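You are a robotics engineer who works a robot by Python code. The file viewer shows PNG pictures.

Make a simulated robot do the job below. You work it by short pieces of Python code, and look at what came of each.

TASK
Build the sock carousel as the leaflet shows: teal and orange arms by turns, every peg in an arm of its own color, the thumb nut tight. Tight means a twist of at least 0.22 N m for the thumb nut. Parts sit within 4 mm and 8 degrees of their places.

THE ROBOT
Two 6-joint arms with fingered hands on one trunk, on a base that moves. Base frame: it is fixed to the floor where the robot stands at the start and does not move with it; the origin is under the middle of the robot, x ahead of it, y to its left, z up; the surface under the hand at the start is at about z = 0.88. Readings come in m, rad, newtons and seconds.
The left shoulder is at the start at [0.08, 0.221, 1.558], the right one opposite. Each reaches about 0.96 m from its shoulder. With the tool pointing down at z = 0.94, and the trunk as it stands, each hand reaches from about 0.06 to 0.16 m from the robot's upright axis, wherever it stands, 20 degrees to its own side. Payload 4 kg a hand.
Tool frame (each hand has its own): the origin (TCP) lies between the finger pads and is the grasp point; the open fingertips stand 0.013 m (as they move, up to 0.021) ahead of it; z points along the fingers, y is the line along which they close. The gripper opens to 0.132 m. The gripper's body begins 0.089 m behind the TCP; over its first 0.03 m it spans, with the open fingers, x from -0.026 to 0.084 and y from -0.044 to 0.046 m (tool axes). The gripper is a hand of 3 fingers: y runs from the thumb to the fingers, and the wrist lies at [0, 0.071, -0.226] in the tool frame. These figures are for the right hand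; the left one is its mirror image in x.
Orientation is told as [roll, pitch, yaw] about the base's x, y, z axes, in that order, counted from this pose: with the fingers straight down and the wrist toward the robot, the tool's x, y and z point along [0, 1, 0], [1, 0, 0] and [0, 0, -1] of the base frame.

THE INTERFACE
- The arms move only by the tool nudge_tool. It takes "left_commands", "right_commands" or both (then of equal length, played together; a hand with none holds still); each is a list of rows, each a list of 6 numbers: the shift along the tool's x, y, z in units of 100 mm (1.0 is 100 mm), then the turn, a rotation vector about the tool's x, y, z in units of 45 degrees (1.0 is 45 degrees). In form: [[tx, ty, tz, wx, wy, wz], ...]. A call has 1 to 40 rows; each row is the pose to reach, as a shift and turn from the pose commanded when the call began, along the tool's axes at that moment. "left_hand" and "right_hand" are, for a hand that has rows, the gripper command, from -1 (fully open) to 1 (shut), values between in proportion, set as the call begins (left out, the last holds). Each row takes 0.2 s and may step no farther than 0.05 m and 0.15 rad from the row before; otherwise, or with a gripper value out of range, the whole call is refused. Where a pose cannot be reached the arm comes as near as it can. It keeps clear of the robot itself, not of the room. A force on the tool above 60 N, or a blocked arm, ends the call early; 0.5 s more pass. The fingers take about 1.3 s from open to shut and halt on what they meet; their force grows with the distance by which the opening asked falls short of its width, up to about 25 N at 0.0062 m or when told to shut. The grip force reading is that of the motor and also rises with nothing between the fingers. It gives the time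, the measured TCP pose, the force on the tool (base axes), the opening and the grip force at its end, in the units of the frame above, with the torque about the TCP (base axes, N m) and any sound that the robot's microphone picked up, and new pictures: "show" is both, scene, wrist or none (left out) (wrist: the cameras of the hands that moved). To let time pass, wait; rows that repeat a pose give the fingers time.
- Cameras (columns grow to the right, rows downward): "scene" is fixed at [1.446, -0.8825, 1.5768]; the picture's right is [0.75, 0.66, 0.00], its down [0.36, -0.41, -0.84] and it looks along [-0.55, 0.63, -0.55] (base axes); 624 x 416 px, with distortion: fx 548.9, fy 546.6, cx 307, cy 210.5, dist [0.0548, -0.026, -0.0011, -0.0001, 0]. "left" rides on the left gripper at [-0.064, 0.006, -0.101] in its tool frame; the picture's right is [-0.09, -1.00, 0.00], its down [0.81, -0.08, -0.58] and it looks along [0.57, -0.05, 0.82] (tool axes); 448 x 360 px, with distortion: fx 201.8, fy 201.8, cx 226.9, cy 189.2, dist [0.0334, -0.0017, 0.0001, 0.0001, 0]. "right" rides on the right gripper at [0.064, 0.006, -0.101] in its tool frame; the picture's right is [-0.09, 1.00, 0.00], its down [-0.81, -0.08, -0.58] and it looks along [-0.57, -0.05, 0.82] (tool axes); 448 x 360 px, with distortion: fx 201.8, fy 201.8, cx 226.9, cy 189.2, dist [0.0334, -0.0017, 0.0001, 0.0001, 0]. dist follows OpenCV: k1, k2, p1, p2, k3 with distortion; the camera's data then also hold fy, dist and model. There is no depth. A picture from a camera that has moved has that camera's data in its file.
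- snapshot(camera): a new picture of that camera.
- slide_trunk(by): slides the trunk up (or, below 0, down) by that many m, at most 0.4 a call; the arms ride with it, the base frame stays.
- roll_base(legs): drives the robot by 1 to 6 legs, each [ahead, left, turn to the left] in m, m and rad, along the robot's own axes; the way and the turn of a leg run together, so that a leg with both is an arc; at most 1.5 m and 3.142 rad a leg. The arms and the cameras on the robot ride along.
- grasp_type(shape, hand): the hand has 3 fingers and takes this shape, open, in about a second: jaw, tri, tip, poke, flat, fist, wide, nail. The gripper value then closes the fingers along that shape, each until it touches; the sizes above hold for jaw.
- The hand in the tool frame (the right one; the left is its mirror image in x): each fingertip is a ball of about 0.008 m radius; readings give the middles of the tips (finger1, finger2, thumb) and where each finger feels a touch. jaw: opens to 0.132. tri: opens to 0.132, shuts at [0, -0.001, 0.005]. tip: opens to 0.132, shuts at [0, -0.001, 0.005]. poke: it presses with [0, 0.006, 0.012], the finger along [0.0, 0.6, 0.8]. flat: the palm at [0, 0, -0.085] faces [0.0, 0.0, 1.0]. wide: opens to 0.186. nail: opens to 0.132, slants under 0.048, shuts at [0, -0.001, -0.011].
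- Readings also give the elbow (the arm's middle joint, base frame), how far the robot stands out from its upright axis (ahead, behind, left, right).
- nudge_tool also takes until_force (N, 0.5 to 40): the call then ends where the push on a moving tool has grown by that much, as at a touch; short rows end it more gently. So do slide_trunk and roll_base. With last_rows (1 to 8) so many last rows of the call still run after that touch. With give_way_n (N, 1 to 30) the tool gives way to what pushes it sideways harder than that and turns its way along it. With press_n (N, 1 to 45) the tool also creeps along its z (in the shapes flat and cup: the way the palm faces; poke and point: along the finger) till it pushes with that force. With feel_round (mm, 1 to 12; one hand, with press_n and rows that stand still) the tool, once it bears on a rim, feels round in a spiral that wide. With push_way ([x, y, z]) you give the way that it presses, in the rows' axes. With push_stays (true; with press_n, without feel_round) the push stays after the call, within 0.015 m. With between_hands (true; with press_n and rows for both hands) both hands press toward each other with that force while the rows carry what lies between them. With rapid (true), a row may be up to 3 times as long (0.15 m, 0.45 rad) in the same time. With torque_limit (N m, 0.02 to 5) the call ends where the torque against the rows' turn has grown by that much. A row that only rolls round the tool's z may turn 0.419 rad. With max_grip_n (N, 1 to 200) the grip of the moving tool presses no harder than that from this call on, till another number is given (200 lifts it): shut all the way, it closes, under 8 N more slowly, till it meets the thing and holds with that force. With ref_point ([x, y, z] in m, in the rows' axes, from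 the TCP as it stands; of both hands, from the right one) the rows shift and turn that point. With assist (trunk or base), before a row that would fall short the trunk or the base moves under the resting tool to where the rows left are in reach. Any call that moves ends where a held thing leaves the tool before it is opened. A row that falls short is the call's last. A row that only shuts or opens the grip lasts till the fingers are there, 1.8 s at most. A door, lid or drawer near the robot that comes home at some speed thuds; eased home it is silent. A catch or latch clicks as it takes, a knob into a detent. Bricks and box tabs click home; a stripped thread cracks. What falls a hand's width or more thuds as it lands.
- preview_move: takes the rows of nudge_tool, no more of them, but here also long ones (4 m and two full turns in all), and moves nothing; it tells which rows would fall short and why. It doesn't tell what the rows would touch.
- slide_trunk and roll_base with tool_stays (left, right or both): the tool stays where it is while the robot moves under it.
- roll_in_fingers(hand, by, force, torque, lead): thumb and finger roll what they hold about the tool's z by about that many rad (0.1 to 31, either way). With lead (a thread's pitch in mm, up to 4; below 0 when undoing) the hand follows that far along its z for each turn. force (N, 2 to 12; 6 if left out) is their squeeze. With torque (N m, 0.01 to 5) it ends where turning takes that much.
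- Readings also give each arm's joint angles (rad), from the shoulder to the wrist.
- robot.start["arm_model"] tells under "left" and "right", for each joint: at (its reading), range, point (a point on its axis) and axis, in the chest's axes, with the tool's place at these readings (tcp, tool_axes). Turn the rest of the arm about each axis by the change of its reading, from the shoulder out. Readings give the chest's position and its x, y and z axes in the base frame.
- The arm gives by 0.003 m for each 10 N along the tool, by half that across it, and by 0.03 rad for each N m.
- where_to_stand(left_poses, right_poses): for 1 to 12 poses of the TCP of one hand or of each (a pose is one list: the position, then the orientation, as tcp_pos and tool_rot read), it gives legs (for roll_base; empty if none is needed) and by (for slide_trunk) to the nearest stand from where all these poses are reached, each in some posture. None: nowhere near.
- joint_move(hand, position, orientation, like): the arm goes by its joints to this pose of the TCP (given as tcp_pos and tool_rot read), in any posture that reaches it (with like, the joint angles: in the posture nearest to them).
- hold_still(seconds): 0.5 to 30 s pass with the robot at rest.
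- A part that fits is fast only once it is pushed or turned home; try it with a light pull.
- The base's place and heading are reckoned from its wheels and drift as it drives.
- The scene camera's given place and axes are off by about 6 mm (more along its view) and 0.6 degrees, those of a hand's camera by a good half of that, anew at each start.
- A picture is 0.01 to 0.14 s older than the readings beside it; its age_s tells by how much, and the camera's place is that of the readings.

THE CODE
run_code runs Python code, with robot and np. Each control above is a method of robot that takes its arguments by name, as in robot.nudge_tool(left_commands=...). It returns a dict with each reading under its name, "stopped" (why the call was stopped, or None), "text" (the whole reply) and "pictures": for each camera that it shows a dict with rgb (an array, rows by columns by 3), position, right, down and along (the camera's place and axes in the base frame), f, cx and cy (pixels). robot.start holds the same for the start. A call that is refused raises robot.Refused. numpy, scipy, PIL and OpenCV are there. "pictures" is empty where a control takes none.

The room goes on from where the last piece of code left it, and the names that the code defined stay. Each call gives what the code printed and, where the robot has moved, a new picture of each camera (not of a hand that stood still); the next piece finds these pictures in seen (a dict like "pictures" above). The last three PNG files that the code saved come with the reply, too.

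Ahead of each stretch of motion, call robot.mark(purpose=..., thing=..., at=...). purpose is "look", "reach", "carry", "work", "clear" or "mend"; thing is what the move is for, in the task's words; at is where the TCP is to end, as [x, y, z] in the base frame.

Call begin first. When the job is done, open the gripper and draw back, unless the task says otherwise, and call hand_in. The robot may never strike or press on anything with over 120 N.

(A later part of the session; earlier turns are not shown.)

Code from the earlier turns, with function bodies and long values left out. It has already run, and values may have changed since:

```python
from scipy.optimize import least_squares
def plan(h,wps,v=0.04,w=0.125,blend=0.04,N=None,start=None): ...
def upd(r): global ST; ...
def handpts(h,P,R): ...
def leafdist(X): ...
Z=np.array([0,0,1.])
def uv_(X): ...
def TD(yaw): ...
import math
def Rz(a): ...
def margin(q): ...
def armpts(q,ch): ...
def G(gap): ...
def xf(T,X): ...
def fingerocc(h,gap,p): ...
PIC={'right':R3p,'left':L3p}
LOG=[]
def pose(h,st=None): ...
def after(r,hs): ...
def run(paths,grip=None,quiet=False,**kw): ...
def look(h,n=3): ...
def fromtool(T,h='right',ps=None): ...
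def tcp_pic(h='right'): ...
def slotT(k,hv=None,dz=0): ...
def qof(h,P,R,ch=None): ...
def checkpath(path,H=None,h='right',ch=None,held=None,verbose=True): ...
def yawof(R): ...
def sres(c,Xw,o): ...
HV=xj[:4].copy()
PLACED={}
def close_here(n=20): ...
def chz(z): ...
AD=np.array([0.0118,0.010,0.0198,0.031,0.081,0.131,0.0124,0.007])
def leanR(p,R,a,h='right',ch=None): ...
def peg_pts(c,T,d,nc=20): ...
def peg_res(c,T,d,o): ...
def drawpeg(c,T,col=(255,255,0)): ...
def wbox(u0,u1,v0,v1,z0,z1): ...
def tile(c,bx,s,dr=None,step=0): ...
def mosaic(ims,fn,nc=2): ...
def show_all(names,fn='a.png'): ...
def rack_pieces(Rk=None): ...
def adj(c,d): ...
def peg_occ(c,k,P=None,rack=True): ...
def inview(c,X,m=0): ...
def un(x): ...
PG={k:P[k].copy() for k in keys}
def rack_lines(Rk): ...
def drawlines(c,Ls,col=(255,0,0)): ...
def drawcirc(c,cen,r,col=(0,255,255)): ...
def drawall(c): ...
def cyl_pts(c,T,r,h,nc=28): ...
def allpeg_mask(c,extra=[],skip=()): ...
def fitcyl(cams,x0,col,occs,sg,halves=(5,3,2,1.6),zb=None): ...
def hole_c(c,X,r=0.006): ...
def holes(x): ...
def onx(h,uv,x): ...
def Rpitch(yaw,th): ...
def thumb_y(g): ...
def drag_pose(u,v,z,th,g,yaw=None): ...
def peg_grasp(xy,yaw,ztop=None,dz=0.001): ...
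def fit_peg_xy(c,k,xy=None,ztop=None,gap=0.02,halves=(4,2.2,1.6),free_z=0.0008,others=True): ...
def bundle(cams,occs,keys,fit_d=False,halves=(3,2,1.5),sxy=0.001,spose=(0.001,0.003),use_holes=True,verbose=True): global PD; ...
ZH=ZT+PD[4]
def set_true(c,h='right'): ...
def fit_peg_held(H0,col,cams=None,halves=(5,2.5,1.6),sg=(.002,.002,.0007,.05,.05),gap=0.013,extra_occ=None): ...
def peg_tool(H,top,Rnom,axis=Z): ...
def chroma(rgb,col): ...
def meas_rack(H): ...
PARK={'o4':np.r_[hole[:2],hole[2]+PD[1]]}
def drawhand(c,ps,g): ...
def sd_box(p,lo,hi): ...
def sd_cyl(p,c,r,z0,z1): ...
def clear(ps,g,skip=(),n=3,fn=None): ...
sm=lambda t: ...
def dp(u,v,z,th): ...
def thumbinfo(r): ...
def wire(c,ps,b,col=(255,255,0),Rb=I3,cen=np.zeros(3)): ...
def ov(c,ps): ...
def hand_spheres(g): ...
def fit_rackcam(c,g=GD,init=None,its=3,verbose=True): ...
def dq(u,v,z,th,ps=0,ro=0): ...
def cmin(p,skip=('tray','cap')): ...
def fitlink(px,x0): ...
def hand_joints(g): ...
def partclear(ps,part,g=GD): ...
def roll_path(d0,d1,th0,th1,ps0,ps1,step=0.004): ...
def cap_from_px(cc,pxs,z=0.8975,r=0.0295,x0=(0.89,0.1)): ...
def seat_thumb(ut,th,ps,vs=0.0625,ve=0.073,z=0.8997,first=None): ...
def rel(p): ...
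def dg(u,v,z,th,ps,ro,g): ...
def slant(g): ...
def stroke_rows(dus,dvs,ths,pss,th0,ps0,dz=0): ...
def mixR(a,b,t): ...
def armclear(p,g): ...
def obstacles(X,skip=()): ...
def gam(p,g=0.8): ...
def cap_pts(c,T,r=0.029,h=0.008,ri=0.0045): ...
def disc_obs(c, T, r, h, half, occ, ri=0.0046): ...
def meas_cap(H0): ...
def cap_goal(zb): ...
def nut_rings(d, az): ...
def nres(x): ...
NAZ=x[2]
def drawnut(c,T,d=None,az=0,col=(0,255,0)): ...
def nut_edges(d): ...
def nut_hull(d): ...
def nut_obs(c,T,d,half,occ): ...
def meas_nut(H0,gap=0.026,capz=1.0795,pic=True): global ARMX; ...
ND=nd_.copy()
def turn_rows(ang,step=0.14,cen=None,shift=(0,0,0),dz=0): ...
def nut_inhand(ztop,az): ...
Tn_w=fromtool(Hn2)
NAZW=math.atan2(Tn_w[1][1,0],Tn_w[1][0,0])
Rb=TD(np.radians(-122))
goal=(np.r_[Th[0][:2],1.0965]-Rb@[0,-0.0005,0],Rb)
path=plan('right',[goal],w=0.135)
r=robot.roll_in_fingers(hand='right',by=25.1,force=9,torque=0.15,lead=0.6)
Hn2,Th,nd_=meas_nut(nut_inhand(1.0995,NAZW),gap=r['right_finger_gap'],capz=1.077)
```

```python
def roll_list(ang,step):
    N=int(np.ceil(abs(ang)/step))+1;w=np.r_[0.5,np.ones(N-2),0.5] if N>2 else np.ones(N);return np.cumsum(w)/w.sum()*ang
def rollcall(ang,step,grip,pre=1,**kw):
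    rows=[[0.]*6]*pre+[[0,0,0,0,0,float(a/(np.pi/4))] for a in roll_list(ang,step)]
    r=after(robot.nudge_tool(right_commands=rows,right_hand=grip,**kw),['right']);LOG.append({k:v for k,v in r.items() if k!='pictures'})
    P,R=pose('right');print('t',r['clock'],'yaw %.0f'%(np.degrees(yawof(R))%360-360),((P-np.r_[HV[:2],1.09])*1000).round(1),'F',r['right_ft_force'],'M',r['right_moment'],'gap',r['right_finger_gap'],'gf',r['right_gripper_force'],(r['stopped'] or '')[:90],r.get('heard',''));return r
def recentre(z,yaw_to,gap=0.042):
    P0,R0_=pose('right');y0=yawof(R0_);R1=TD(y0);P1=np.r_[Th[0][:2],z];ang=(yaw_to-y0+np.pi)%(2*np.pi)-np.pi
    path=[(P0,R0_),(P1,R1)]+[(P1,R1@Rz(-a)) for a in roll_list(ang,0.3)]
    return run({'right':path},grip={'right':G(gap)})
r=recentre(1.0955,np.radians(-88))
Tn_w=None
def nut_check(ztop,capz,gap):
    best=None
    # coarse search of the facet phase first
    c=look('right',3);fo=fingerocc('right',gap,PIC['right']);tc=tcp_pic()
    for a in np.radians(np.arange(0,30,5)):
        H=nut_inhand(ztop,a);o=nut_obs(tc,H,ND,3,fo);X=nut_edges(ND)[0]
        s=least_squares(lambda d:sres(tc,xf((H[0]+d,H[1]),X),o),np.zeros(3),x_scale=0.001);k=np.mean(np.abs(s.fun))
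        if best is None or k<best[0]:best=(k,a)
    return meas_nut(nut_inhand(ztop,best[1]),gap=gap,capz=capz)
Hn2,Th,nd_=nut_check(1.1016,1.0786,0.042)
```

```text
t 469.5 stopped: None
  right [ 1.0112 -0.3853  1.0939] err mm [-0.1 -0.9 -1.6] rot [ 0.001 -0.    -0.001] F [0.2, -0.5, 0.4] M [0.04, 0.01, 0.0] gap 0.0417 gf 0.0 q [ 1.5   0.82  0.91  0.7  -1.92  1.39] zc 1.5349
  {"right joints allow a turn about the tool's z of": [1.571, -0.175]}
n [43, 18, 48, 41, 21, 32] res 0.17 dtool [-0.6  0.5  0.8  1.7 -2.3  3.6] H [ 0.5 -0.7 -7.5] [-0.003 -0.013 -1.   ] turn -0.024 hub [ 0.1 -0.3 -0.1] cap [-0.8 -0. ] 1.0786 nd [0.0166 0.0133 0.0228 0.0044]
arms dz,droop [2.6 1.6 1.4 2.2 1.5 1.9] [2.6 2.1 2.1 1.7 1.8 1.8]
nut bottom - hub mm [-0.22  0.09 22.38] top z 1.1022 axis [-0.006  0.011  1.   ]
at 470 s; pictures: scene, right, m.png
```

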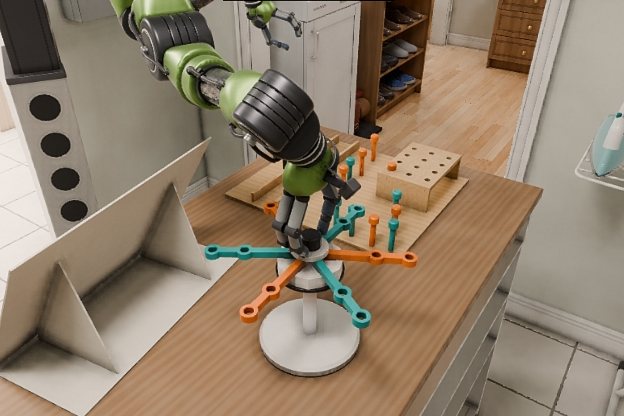

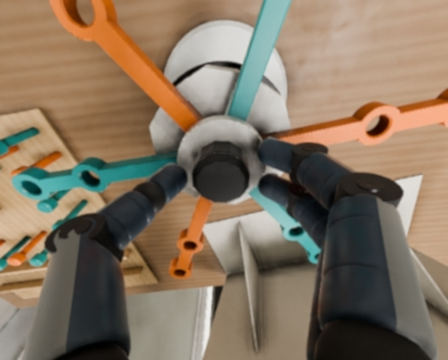

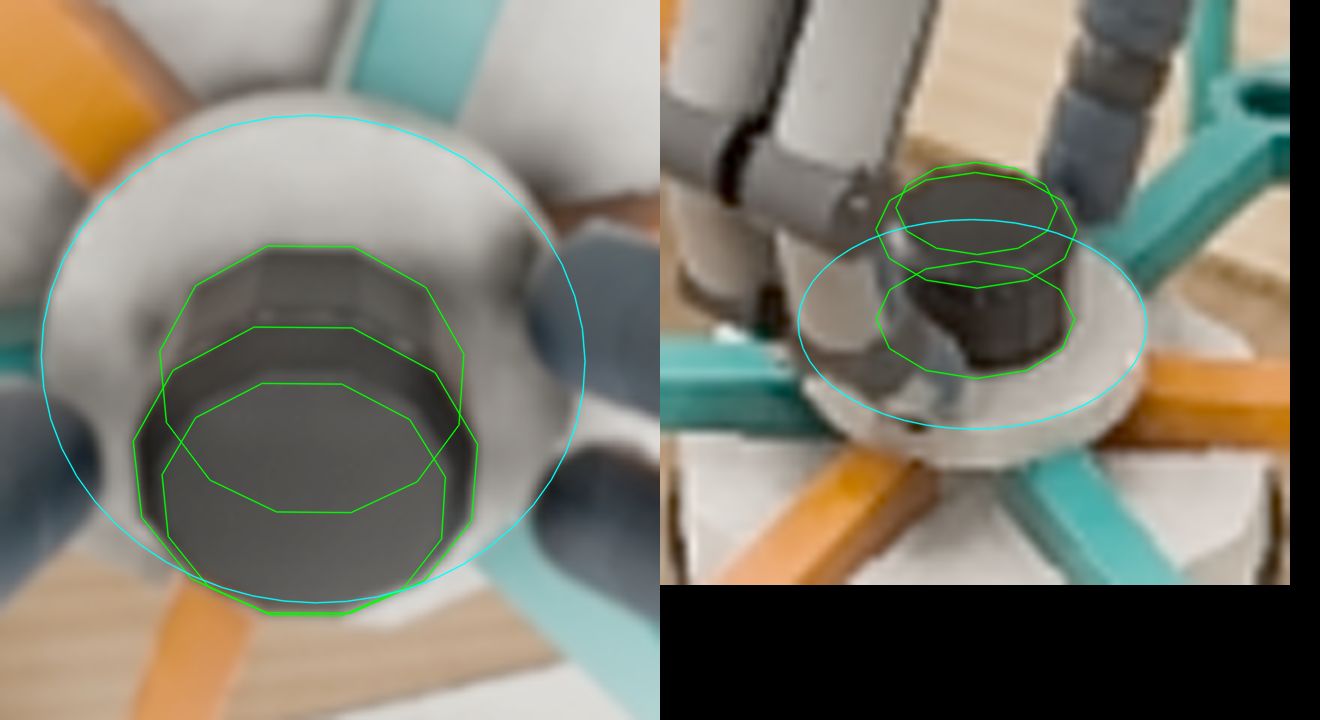

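```python
ST_=np.radians(93)
def strokes(n,tl=0.15,gn=9):
    for i in range(n):
        r=rollcall(ST_,0.24,1,max_grip_n=gn,torque_limit=tl)
        if r['stopped']:return r
        r=rollcall(-ST_,0.33,G(0.042))
        if r['stopped']:return r
    return r
r=strokes(2)
Hn2,Th,nd_=nut_check(1.1012,1.0786,r['right_finger_gap'])
```

```text
t 472.9 yaw -182 [-0.6 -0.2  4.3] F [1.2, 2.5, -0.3] M [-0.01, -0.04, 0.03] gap 0.0252 gf 8.8  
t 475.6 yaw -88 [-0.9 -0.1  4.8] F [0.3, 0.6, -0.2] M [-0.01, 0.02, -0.05] gap 0.0418 gf 0.1  
t 478.5 yaw -181 [-0.5  0.2  4.1] F [-1.9, 3.4, -0.2] M [0.06, 0.07, 0.02] gap 0.0267 gf 8.5  
t 481.3 yaw -88 [ 0.6 -0.2  4.9] F [-0.6, 0.2, -0.5] M [0.01, -0.02, 0.03] gap 0.0424 gf 0.0  
n [48, 22, 45, 40, 20, 33] res 0.17 dtool [-1.  -0.6 -0.6 -0.3 -1.4  2.5] H [ 0.4 -1.3 -6.8] [ 0.014 -0.037 -0.999] turn -0.042 hub [ 0.1 -0.2 -0.2] cap [-0.9  0. ] 1.0785 nd [0.0168 0.0134 0.0222 0.0044]
arms dz,droop [2.4 1.6 1.2 2.1 1.5 1.6] [2.4 1.9 1.8 1.6 1.7 1.7]
nut bottom - hub mm [-0.38  0.01 21.99] top z 1.1012 axis [0.01  0.031 0.999]
at 481 s; pictures: scene, m.png
```

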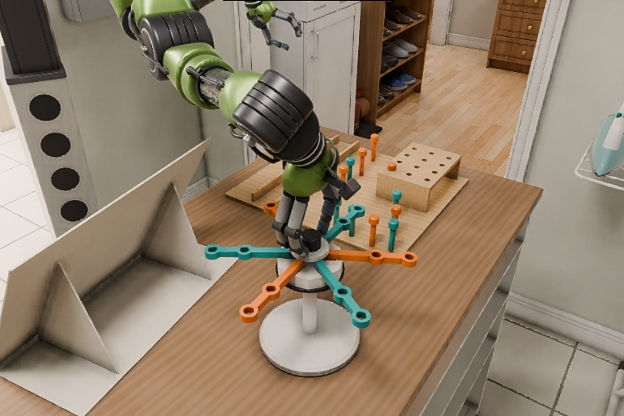

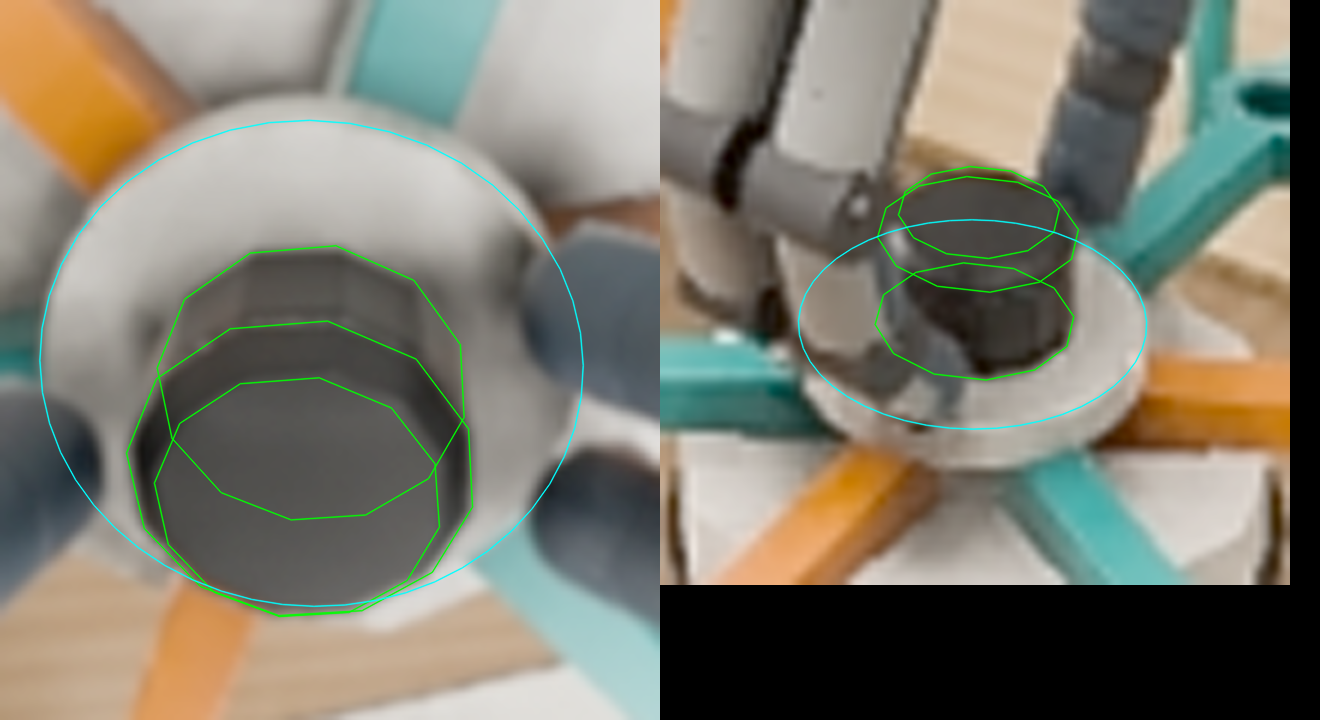

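```python
r=strokes(4)
Hn2,Th,nd_=nut_check(1.0998,1.0777,r['right_finger_gap'])
```

```text
t 484.3 yaw -181 [-1.1  0.2  3.5] F [-1.9, -1.4, -0.2] M [-0.01, 0.04, 0.03] gap 0.0281 gf 9.3  
t 487.0 yaw -88 [-1.4 -0.3  5.9] F [-0.5, -0.4, -0.2] M [0.0, 0.0, -0.02] gap 0.0415 gf 0.0  
t 490.0 yaw -181 [-0.  -0.1  3.2] F [-2.1, 0.5, 0.5] M [0.01, 0.03, 0.06] gap 0.0267 gf 9.1  
t 492.8 yaw -88 [ 1.7 -1.1  5.5] F [-0.8, -0.3, 0.1] M [0.0, 0.0, 0.04] gap 0.0437 gf 0.0  
t 496.0 yaw -181 [-0.6 -0.1  4.9] F [-0.9, -2.2, -0.3] M [0.01, 0.05, 0.01] gap 0.0278 gf 6.8  
t 498.9 yaw -88 [-0.8 -1.   5.8] F [-0.7, -1.0, -1.6] M [0.01, 0.02, -0.02] gap 0.042 gf 0.0  
t 502.3 yaw -179 [-0.7 -0.3  4.2] F [0.9, 2.2, -0.2] M [0.02, 0.0, 0.11] gap 0.0266 gf 9.1 stopped in row 9 (right hand): the torque grew by the amount asked; the commanded pose is  
n [32, 25, 48, 44, 19, 29] res 0.17 dtool [ 1.   0.1  0.8 -1.9 -2.9 -0.4] H [-0.5  0.7 -5.2] [-0.005  0.027 -1.   ] turn -0.000 hub [ 0.  -0.2  0.7] cap [-0.6  0.2] 1.0777 nd [0.0168 0.0134 0.0221 0.0044]
arms dz,droop [1.2 2.9 2.1 1.3 1.2 0.9] [ 0.6  1.1  1.   0.   0.1 -0.1]
nut bottom - hub mm [ 0.24  0.49 21.17] top z 1.1003 axis [-0.028 -0.001  1.   ]
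at 502 s; pictures: scene, right, m.png
```

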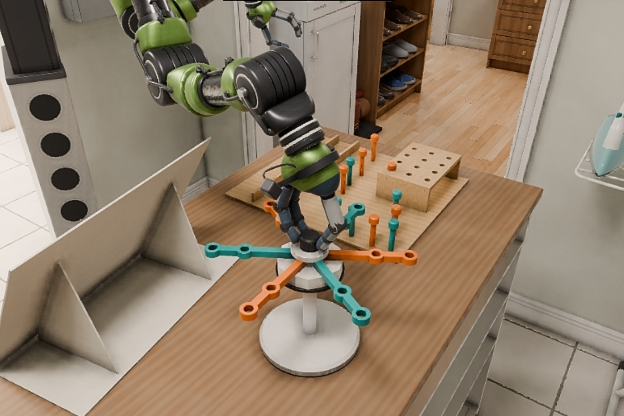

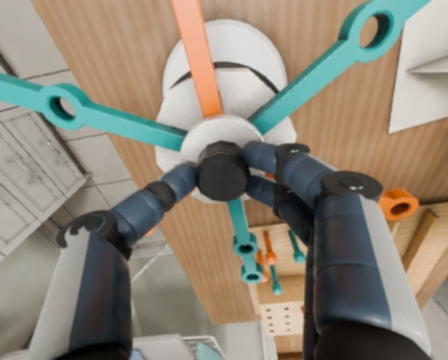

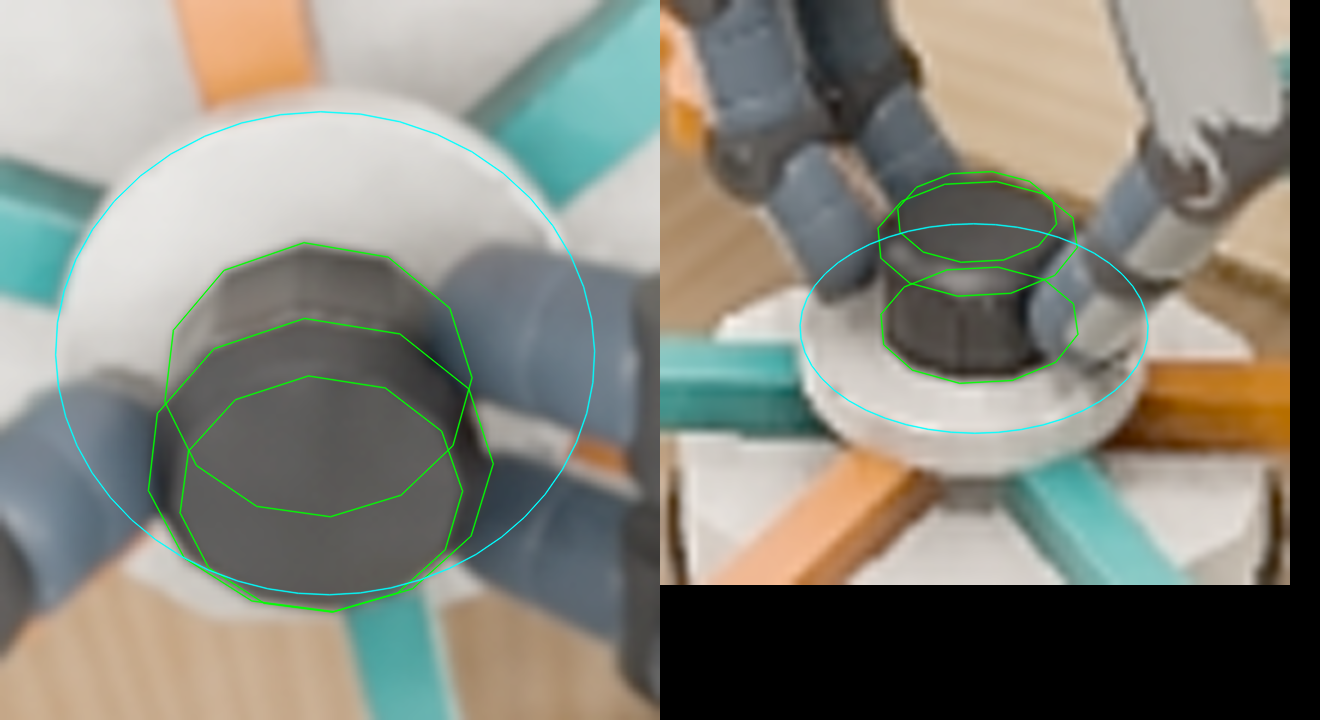

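```python
r=recentre(1.0955,np.radians(-110))
Hn2,Th,nd_=nut_check(1.1003,1.0777,r['right_finger_gap'])
az0=math.atan2(*fromtool(Hn2)[1][[1,0],0]);print('nut az',np.degrees(az0)%30,'hub az',np.degrees(math.atan2(*Th[1][[1,0],0])))
r=close_here(22);print(r['right_fingertips'])
```

```text
t 505.3 stopped: None
  right [ 1.0108 -0.3842  1.0948] err mm [-0.6  0.2 -0.7] rot [ 0.005 -0.001 -0.001] F [0.0, 0.6, 1.3] M [-0.01, 0.01, -0.03] gap 0.042 gf 0.1 q [ 1.51  0.72  1.09  0.72 -1.74  1.74] zc 1.5347
  {"right joints allow a turn about the tool's z of": [1.222, -0.524]}
n [50, 38, 54, 41, 19, 32] res 0.18 dtool [ 0.1 -0.   0.7 -1.4 -1.7  0.6] H [ 0.3 -0.3 -5.1] [-0.005 -0.001 -1.   ] turn -0.019 hub [ 0.1 -0.3 -6.4] cap [-0.9  0.2] 1.0773 nd [0.0167 0.0133 0.022  0.0044]
arms dz,droop [1.5 1.3 0.9 1.1 0.3 1.1] [ 0.5  0.1 -0.6  0.3 -0.3  0. ]
nut bottom - hub mm [ 0.05  0.35 21.55] top z 1.1005 axis [-0.007 -0.     1.   ]
nut az 1.1051702739150833 hub az 37.47516824469371
t 506.9 stopped: None
  right [ 1.0122 -0.3854  1.0943] err mm [ 1.3 -1.2 -1.1] rot [ 0.     0.005 -0.002] F [-0.6, 0.4, -0.2] M [-0.04, 0.0, 0.05] gap 0.0276 gf 14.8 q [ 1.51  0.72  1.09  0.72 -1.74  1.74] zc 1.5347
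  {'left_mean force': [0.3, 0.01, 0.06], 'right_mean force': [0.09, 0.13, 0.08], 'right_touch': [[0.0088, 0.0142, 0.005], [-0.0096, 0.0139, 0.0046], [0.0007, -0.0175, 0.0033]], "right joints allow a turn about the tool's z of": [1.222, -0.524]}
[[0.0121, 0.0194, 0.0048], [-0.0111, 0.0201, 0.0054], [0.0001, -0.0229, 0.0028]]
at 507 s; pictures: scene, right, m.png
```

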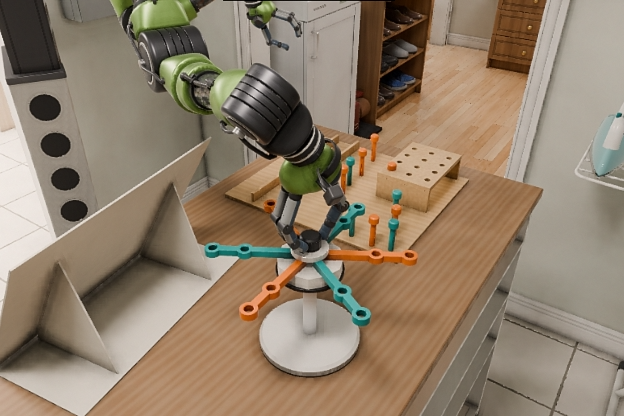

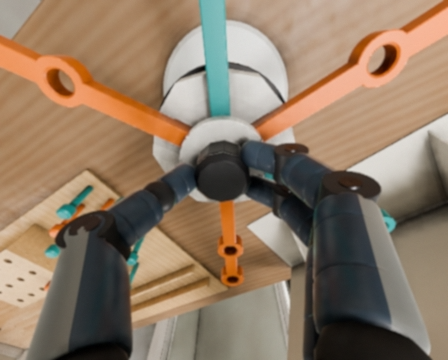

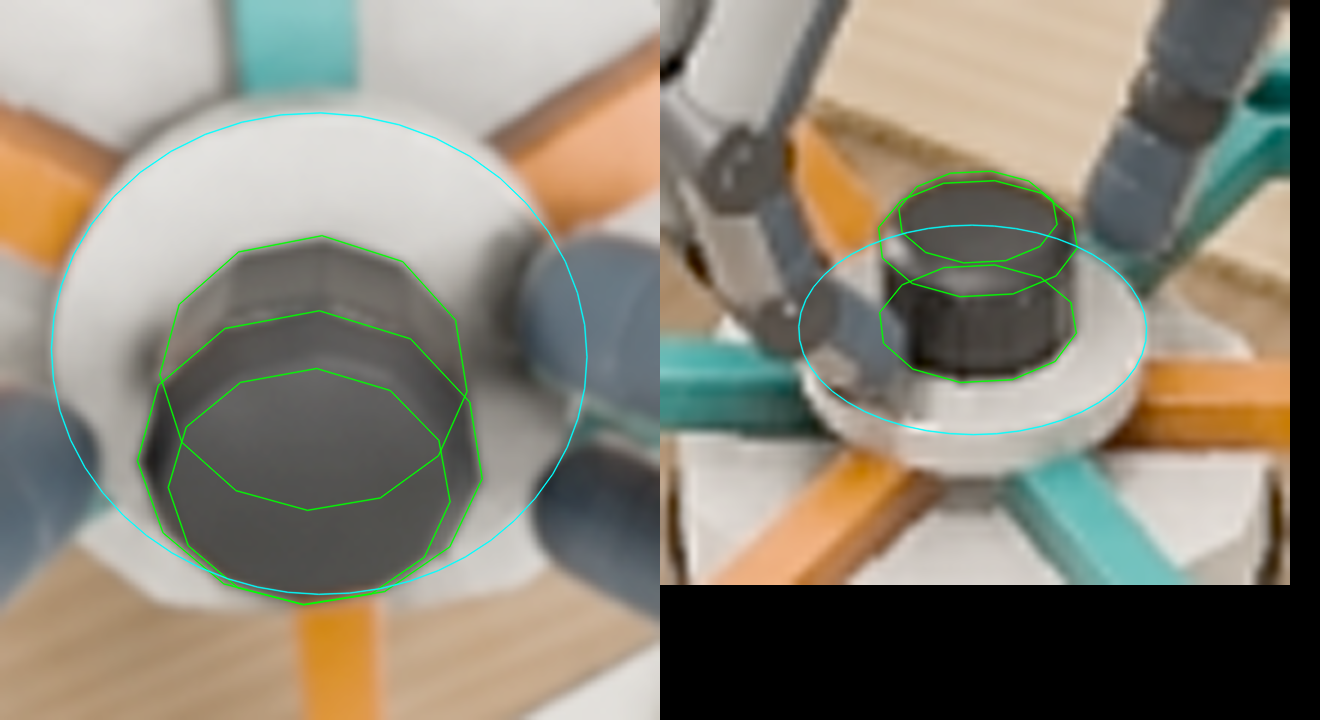

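```python
def slowturn(ang,step,tl,**kw):
    N=int(round(ang/step));rows=[[0,0,0,0,0,float(step*(i+1)/(np.pi/4))] for i in range(N)]
    r=after(robot.nudge_tool(right_commands=rows,torque_limit=tl,**kw),['right']);P,R=pose('right')
    print('t',r['clock'],'yaw %.1f'%(np.degrees(yawof(R))%360-360),((P-np.r_[HV[:2],1.09])*1000).round(1),'F',r['right_ft_force'],'M',r['right_moment'],'gap',r['right_finger_gap'],'gf',r['right_gripper_force'],(r['stopped'] or '')[:90],r.get('heard',''),r.get('right_touch'),r['right_fingertips']);return r
r=slowturn(0.9,0.035,0.27)
Hn3,Th3,nd_=nut_check(1.1003,1.0775,r['right_finger_gap'])
print('nut az',np.degrees(math.atan2(*fromtool(Hn3)[1][[1,0],0]))%30,'hub az',np.degrees(math.atan2(*Th3[1][[1,0],0])))
```

```text
t 511.2 yaw -124.8 [ 0.  -0.6  2.7] F [1.3, 0.4, 0.9] M [-0.02, -0.04, 0.22] gap 0.0276 gf 22.1 stopped in row 9 (right hand): the torque grew by the amount asked; the commanded pose is   [[0.0072, 0.0148, 0.004], [-0.01, 0.0141, 0.0043], [0.0017, -0.0168, 0.0024]] [[0.012, 0.0176, 0.005], [-0.0125, 0.0197, 0.0038], [-0.0005, -0.0223, 0.0028]]
n [33, 35, 50, 41, 17, 31] res 0.18 dtool [-0.1  0.2  1.8  1.2 -2.9  1.1] H [ 0.1 -0.2 -5.8] [ 0.012  0.011 -1.   ] turn 0.017 hub [ 0.1 -0.3 -0.5] cap [-0.9  0.3] 1.0773 nd [0.0168 0.0134 0.0219 0.0044]
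arms dz,droop [1.4 0.6 1.8 1.4 0.9 1.3] [ 0.4 -0.2  0.4  0.2 -0.2  0. ]
nut bottom - hub mm [-0.07  0.45 21.49] top z 1.1004 axis [ 0.004 -0.013  1.   ]
nut az 19.08478805257434 hub az 37.812319302771726
at 511 s; pictures: scene, right, m.png
```

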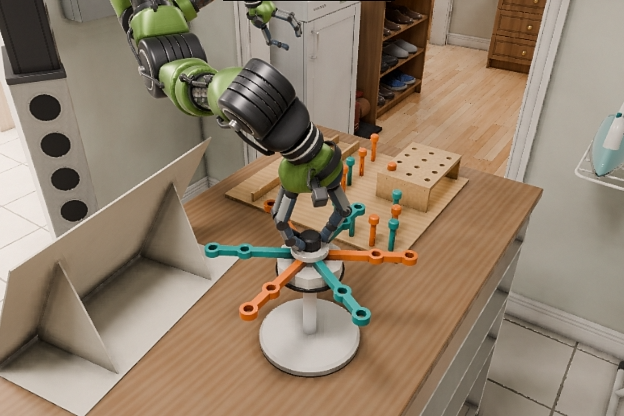

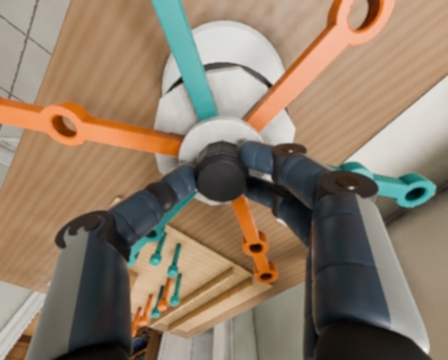

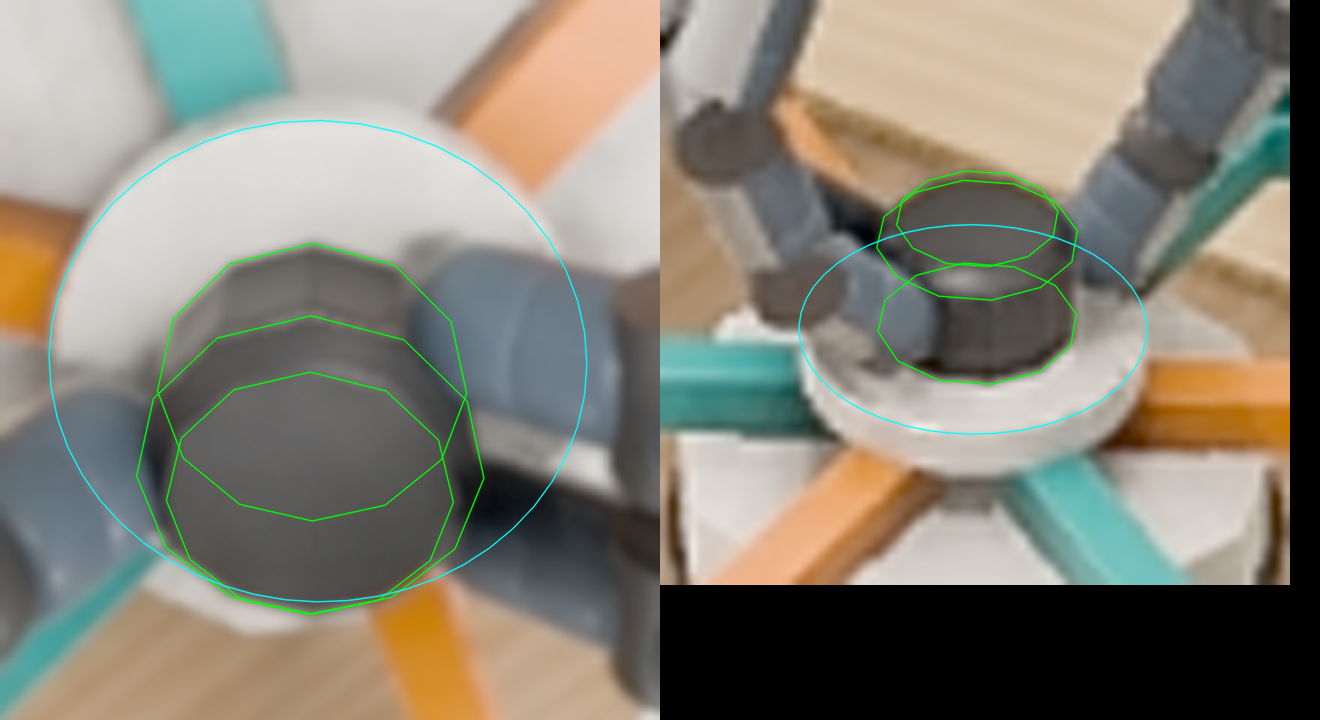

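```python
r=slowturn(0.12,0.03,0.16)
Ms=[r['right_moment'][2]]
r=robot.hold_still(seconds=0.5);upd(r);Ms.append(r['right_moment'][2]);print(Ms,{k:v for k,v in r.items() if k not in robot.start and k!='pictures'})
Hn3,Th3,nd_=nut_check(1.1003,1.0775,r['right_finger_gap'])
print('nut az',np.degrees(math.atan2(*fromtool(Hn3)[1][[1,0],0]))%30,'hub az',np.degrees(math.atan2(*Th3[1][[1,0],0])))
```

```text
t 513.0 yaw -131.5 [0.9 0.  5. ] F [0.0, 1.8, 0.0] M [-0.02, 0.0, 0.35] gap 0.0275 gf 22.5   [[0.0078, 0.0146, 0.0035], [-0.0102, 0.0139, 0.0044], [0.0002, -0.0161, 0.0029]] [[0.012, 0.0176, 0.005], [-0.0125, 0.0197, 0.0038], [-0.0005, -0.0223, 0.0028]]
[0.35, 0.32] {'left_mean force': [0.11, 0.07, -0.23], 'right_mean force': [0.46, 0.76, 0.1], 'right_touch': [[0.0081, 0.0138, 0.0037], [-0.0101, 0.0136, 0.0039], [0.0002, -0.0173, 0.0032]]}
n [32, 33, 48, 41, 19, 30] res 0.19 dtool [-0.4 -0.5 -0.2 -0.5 -0.1  1. ] H [-0.5  0.1 -5.5] [ 0.011  0.016 -1.   ] turn 0.000 hub [ 0.1 -0.3 -2.5] cap [-0.8  0.3] 1.0775 nd [0.0168 0.0135 0.0218 0.0044]
arms dz,droop [ 1.6 -0.5  1.9  1.5  0.5  0.9] [ 0.4 -0.8  0.4  0.2 -0.4  0.1]
nut bottom - hub mm [-0.06  0.55 21.54] top z 1.1003 axis [ 0.001 -0.017  1.   ]
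nut az 15.029802583040922 hub az 37.70031772376254
at 514 s; pictures: scene, right, m.png
```

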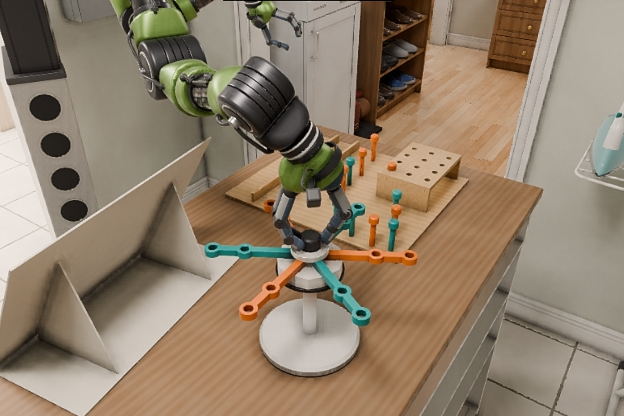

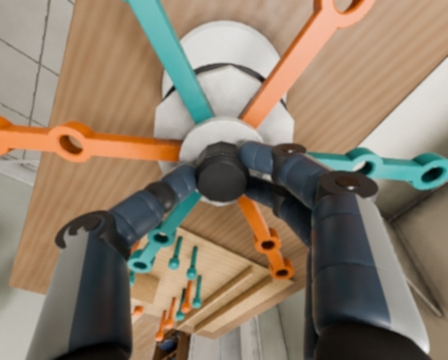

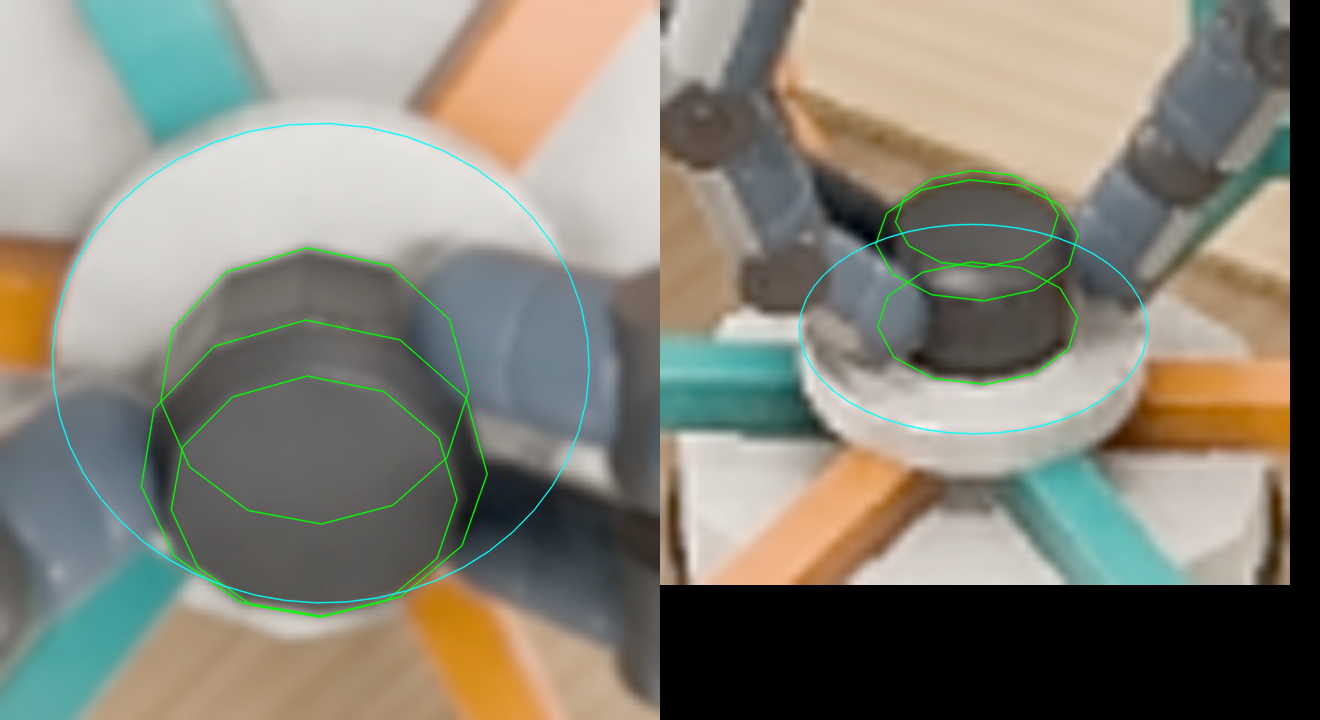

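```python
robot.mark(purpose='clear',thing='thumb nut',at=[float(x) for x in pose('right')[0]+Z*0.04])
r=robot.grasp_type(shape='jaw',hand='right');after(r,['right']);print(r['clock'],r['right_moment'],r.get('heard'))
Hn3,Th3,nd_=nut_check(1.1003,1.0775,0.13)
print('nut az',np.degrees(math.atan2(*fromtool(Hn3)[1][[1,0],0]))%30,'hub az',np.degrees(math.atan2(*Th3[1][[1,0],0])))
HOLE={(k,j):xf(slotT(k,dz=0.0011),np.array([AD[4+j],0,0])) for k in range(6) for j in range(2)}
def feas(P,yaw,zc,lean=0):
    R=TD(yaw);q,D=qof('right',P,R,chz(zc))
    if q is None:return None
    ok=margin(q)>0.06 and D<0.712 and q[1]>-0.3 and leafdist(armpts(q,chz(zc)))>0.075 and leafdist(handpts('right',P,R))>0.03
    return q if ok else None
def rngs(L):
    o=[];
    for y in L:
        if o and y-o[-1][1]<=10:o[-1][1]=y
        else:o.append([y,y])
    return o
for zc in (1.535,1.49,1.45,1.41):
    print('trunk',zc)
    for kk,X in HOLE.items():
        print('  ',kk,PLACED[kk[0]],uv_(X)[:2].round(3),rngs([y for y in range(-300,60,10) if all(feas(X+Z*dz,np.radians(y),zc) is not None for dz in (0.017,0.08))]))
```

```text
514.4 [-0.03, 0.03, 0.02] None
n [60, 50, 56, 41, 39, 45] res 0.19 dtool [-0.3 -0.2  0.8 -0.8 -0.5  1.6] H [-1.1 -0.6 -4.7] [ 0.005  0.028 -1.   ] turn 0.029 hub [ 0.1 -0.2 -1.3] cap [-0.9  0.2] 1.0771 nd [0.0168 0.0135 0.0218 0.0044]
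arms dz,droop [1.6 0.2 2.1 0.7 0.5 0.8] [ 0.4 -0.5  0.4 -0.3 -0.4  0. ]
nut bottom - hub mm [ 0.    0.57 21.59] top z 1.1003 axis [-0.012 -0.024  1.   ]
nut az 13.432679030999388 hub az 37.768882125268355
trunk 1.535
   (0, 0) o [ 1.041 -0.457] [[-250, -200], [-170, -120]]
   (0, 1) o [ 1.084 -0.431] [[-220, -200], [-170, -150]]
   (1, 0) t [ 0.954 -0.408] [[-270, -200], [-170, -100]]
   (1, 1) t [ 0.954 -0.358] [[-260, -200], [-160, -100]]
   (2, 0) o [ 0.868 -0.459] [[-260, -210], [-170, -120]]
   (2, 1) o [ 0.824 -0.434] [[-260, -210], [-170, -120]]
   (3, 0) t [ 0.869 -0.559] [[-280, -220], [-180, -120]]
   (3, 1) t [ 0.826 -0.584] [[-280, -220], [-190, -130]]
   (4, 0) o [ 0.956 -0.608] [[-290, -220], [-180, -110]]
   (4, 1) o [ 0.957 -0.658] [[-270, -220], [-190, -140]]
   (5, 0) t [ 1.042 -0.557] [[-230, -210], [-180, -150]]
   (5, 1) t [ 1.086 -0.581] []
trunk 1.49
   (0, 0) o [ 1.041 -0.457] [[-260, -200], [-170, -110]]
   (0, 1) o [ 1.084 -0.431] [[-230, -200], [-170, -140]]
   (1, 0) t [ 0.954 -0.408] [[-260, -200], [-170, -110]]
   (1, 1) t [ 0.954 -0.358] [[-250, -200], [-160, -100]]
   (2, 0) o [ 0.868 -0.459] [[-250, -210], [-170, -130]]
   (2, 1) o [ 0.824 -0.434] [[-240, -210], [-170, -130]]
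   (3, 0) t [ 0.869 -0.559] [[-270, -220], [-180, -130]]
   (3, 1) t [ 0.826 -0.584] [[-270, -220], [-190, -140]]
   (4, 0) o [ 0.956 -0.608] [[-300, -220], [-180, -100]]
   (4, 1) o [ 0.957 -0.658] [[-280, -220], [-190, -120]]
   (5, 0) t [ 1.042 -0.557] [[-250, -210], [-180, -140]]
   (5, 1) t [ 1.086 -0.581] []
trunk 1.45
   (0, 0) o [ 1.041 -0.457] [[-270, -200], [-170, -100]]
   (0, 1) o [ 1.084 -0.431] [[-240, -200], [-170, -130]]
   (1, 0) t [ 0.954 -0.408] [[-250, -200]]
   (1, 1) t [ 0.954 -0.358] [[-250, -200], [-160, -140]]
   (2, 0) o [ 0.868 -0.459] [[-240, -220]]
   (2, 1) o [ 0.824 -0.434] [[-230, -210], [-170, -150]]
   (3, 0) t [ 0.869 -0.559] [[-150, -140]]
   (3, 1) t [ 0.826 -0.584] [[-220, -220], [-180, -150]]
   (4, 0) o [ 0.956 -0.608] [[-290, -220], [-180, -110]]
   (4, 1) o [ 0.957 -0.658] [[-290, -220], [-190, -120]]
   (5, 0) t [ 1.042 -0.557] [[-250, -210], [-180, -130]]
   (5, 1) t [ 1.086 -0.581] []
trunk 1.41
   (0, 0) o [ 1.041 -0.457] [[-280, -210], [-130, -90]]
   (0, 1) o [ 1.084 -0.431] [[-240, -200], [-170, -120]]
   (1, 0) t [ 0.954 -0.408] [[-240, -210]]
   (1, 1) t [ 0.954 -0.358] [[-240, -200], [-160, -160]]
   (2, 0) o [ 0.868 -0.459] []
   (2, 1) o [ 0.824 -0.434] []
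   (3, 0) t [ 0.869 -0.559] []
   (3, 1) t [ 0.826 -0.584] [[-170, -160]]
   (4, 0) o [ 0.956 -0.608] [[-280, -280], [-140, -120]]
   (4, 1) o [ 0.957 -0.658] [[-300, -260], [-170, -110]]
   (5, 0) t [ 1.042 -0.557] [[-260, -210], [-180, -130]]
   (5, 1) t [ 1.086 -0.581] []
at 514 s; pictures: scene, right, m.png
```

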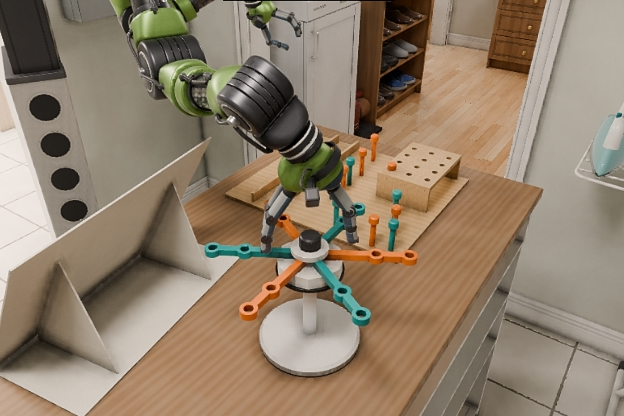

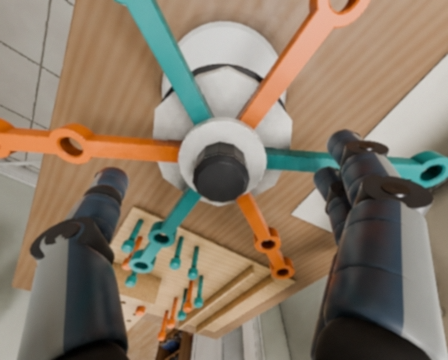

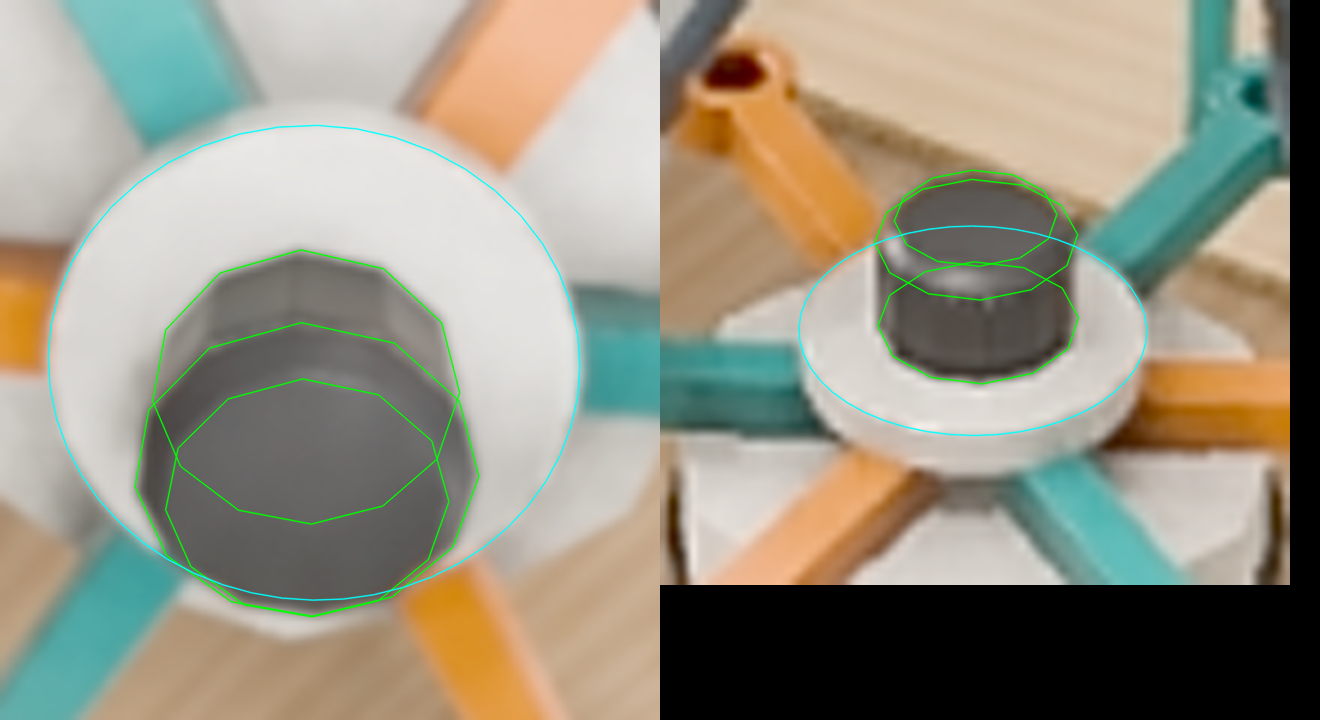

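```python
X=HOLE[5,1]
for zc in (1.535,1.49,1.47,1.45):
    for ln in (0,4,7):
        o=[]
        for y in (-175,-165,-155):
            for dz in (0.017,0.08):
                P=X+Z*dz;R=leanR(P,TD(np.radians(y)),np.radians(ln));q,D=qof('right',P,R,chz(zc));o.append((round(D,3),None if q is None else round(margin(q),2),None if q is None else round(float(leafdist(armpts(q,chz(zc)))),3)))
        print(zc,ln,[tuple(None if v is None else float(v) for v in t_) for t_ in o])
PGall=dict(PG)
for zc in (1.535,1.49):
    print('trunk',zc)
    for k,xy in list(PG.items())+[('o4',PARK['o4'][:2])]:
        zt=PARK['o4'][2] if k=='o4' else ZH;o=[]
        for y in range(-180,-40,10):
            ps=peg_grasp(xy,np.radians(y),zt,0.0003)
            if feas(ps[0],np.radians(y),zc) is None or feas(ps[0]+Z*0.09,np.radians(y),zc) is None:continue
            cl=clear(ps,0.026,skip=(k,'park'+k)+(('plate',) if k=='o4' else ()),n=1)[0];o.append('%d:%.0f%s'%(y,cl[0],cl[1] if cl[0]<15 else ''))
        print('  ',k,' '.join(o))
```

```text
1.535 0 [(0.743, None, None), (0.726, None, None), (0.748, None, None), (0.731, None, None), (0.755, None, None), (0.739, None, None)]
1.535 4 [(0.729, None, None), (0.712, 0.34, 0.254), (0.735, None, None), (0.717, 0.38, 0.274), (0.741, None, None), (0.725, None, None)]
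1.535 7 [(0.72, 0.28, 0.247), (0.702, 0.34, 0.227), (0.725, None, None), (0.707, 0.39, 0.239), (0.732, None, None), (0.714, 0.37, 0.26)]
1.49 0 [(0.73, None, None), (0.717, 0.31, 0.256), (0.736, None, None), (0.723, None, None), (0.743, None, None), (0.73, None, None)]
1.49 4 [(0.716, 0.37, 0.216), (0.703, 0.29, 0.209), (0.722, None, None), (0.708, 0.39, 0.222), (0.729, None, None), (0.716, 0.38, 0.245)]
1.49 7 [(0.707, 0.36, 0.183), (0.692, 0.3, 0.186), (0.712, 0.39, 0.197), (0.698, 0.39, 0.196), (0.719, 0.33, 0.223), (0.705, 0.37, 0.212)]
1.47 0 [(0.726, None, None), (0.714, 0.29, 0.234), (0.731, None, None), (0.72, 0.29, 0.262), (0.738, None, None), (0.727, None, None)]
1.47 4 [(0.712, 0.34, 0.189), (0.7, 0.28, 0.192), (0.717, 0.39, 0.208), (0.705, 0.39, 0.204), (0.724, None, None), (0.712, 0.38, 0.224)]
1.47 7 [(0.702, 0.33, 0.162), (0.689, 0.28, 0.171), (0.707, 0.39, 0.174), (0.694, 0.39, 0.18), (0.714, 0.37, 0.194), (0.702, 0.37, 0.195)]
1.45 0 [(0.721, None, None), (0.712, 0.27, 0.216), (0.727, None, None), (0.717, 0.38, 0.237), (0.734, None, None), (0.725, None, None)]
1.45 4 [(0.707, 0.32, 0.167), (0.697, 0.27, 0.178), (0.713, 0.39, 0.182), (0.703, 0.39, 0.189), (0.72, 0.29, 0.216), (0.71, 0.38, 0.207)]
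1.45 7 [(0.697, 0.31, 0.143), (0.686, 0.27, 0.157), (0.702, 0.39, 0.154), (0.692, 0.39, 0.166), (0.709, 0.37, 0.171), (0.699, 0.37, 0.179)]
trunk 1.535
   t1 -180:16 -170:18 -160:14o1 -130:0o1 -120:-4o1 -110:-8o1 -100:-9o1 -90:-9o1 -80:-6o1 -70:-2o1
   o1 -180:10t1 -170:6t1 -160:3t1 -130:-7t1 -120:-7t1 -110:-5t1 -100:-2t1 -90:-4t1 -80:-6t1 -70:-7t1 -60:-6t1
   t2 -180:24 -170:21 -160:17 -120:2o1 -110:-1o1 -100:-2o1 -90:-1o1 -80:1o1 -70:2o1 -60:-1o1
   o2 -180:34 -170:30 -160:26 -150:22 -120:11t2 -110:9t2 -100:10t2 -90:11t2 -80:12t2 -70:10t2 -60:9t2 -50:11t2
   o3 -180:47 -170:47 -160:47 -150:46 -140:46 -110:38 -100:36 -90:36 -80:38 -70:38 -60:36 -50:36
   t3 -180:-2t4 -150:8t4 -140:12t4 -130:17 -120:22 -110:26 -100:22 -90:19 -80:15t4
   t4 -180:3t3 -150:1t3 -140:3t3 -130:7t3 -120:11t3 -110:14t3 -100:18 -90:22 -80:23
   o5 -180:-3t5 -150:-5t5 -140:-2t5 -130:3t5 -120:8t5 -110:11o6 -100:10o6 -90:12o6 -80:15 -70:15
   t5 -180:-3o5 -150:-2o5 -140:-4o5 -130:-4o5 -120:-2o5 -110:2o5 -100:6o5 -90:9o5 -80:7o6 -70:4o6
   t6 -180:32 -170:37 -140:32 -130:28 -120:24 -110:20 -100:16 -90:13o6 -80:12o6 -70:12o6 -60:15o6 -50:13o6
   o6 -180:22 -150:17 -140:14o5 -130:12o5 -120:12o5 -110:11t5 -100:8t5 -90:6t5 -80:6t5 -70:8t5 -60:9t5
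   o4 -180:10wall -170:7wall -160:6wall -130:6wall -120:6wall -110:6wall -100:6wall -90:7wall -80:7wall -70:6wall -60:6wall -50:6wall
trunk 1.49
   t1 -180:16 -170:18 -160:14o1 -130:0o1 -120:-4o1 -110:-8o1 -100:-9o1 -90:-9o1 -80:-6o1
   o1 -180:10t1 -170:6t1 -160:3t1 -130:-7t1 -120:-7t1 -110:-5t1 -100:-2t1 -90:-4t1 -80:-6t1 -70:-7t1
   t2 -180:24 -170:21 -160:17 -120:2o1 -110:-1o1 -100:-2o1 -90:-1o1 -80:1o1 -70:2o1 -60:-1o1
   o2 -180:34 -170:30 -160:26 -150:22 -120:11t2 -110:9t2 -100:10t2 -90:11t2 -80:12t2 -70:10t2 -60:9t2 -50:11t2
   o3 -180:47 -170:47 -160:47 -150:46 -140:46 -110:38 -100:36 -90:36 -80:38 -70:38 -60:36 -50:36
   t3 -180:-2t4 -150:8t4 -140:12t4 -130:17 -120:22 -110:26 -100:22 -90:19
   t4 -180:3t3 -150:1t3 -140:3t3 -130:7t3 -120:11t3 -110:14t3 -100:18 -90:22 -80:23
   o5 -180:-3t5 -150:-5t5 -140:-2t5 -130:3t5 -120:8t5 -110:11o6 -100:10o6 -90:12o6 -80:15
   t5 -180:-3o5 -150:-2o5 -140:-4o5 -130:-4o5 -120:-2o5 -110:2o5 -100:6o5 -90:9o5 -80:7o6 -70:4o6
   t6 -180:32 -170:37 -140:32 -130:28 -120:24 -110:20 -100:16 -90:13o6 -80:12o6 -70:12o6 -60:15o6
   o6 -180:22 -140:14o5 -130:12o5 -120:12o5 -110:11t5 -100:8t5 -90:6t5 -80:6t5 -70:8t5
   o4 -180:10wall -170:7wall -160:6wall -130:6wall -120:6wall -110:6wall -100:6wall -90:7wall -80:7wall -70:6wall -60:6wall
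at 514 s; pictures: none, as the robot has not moved
```

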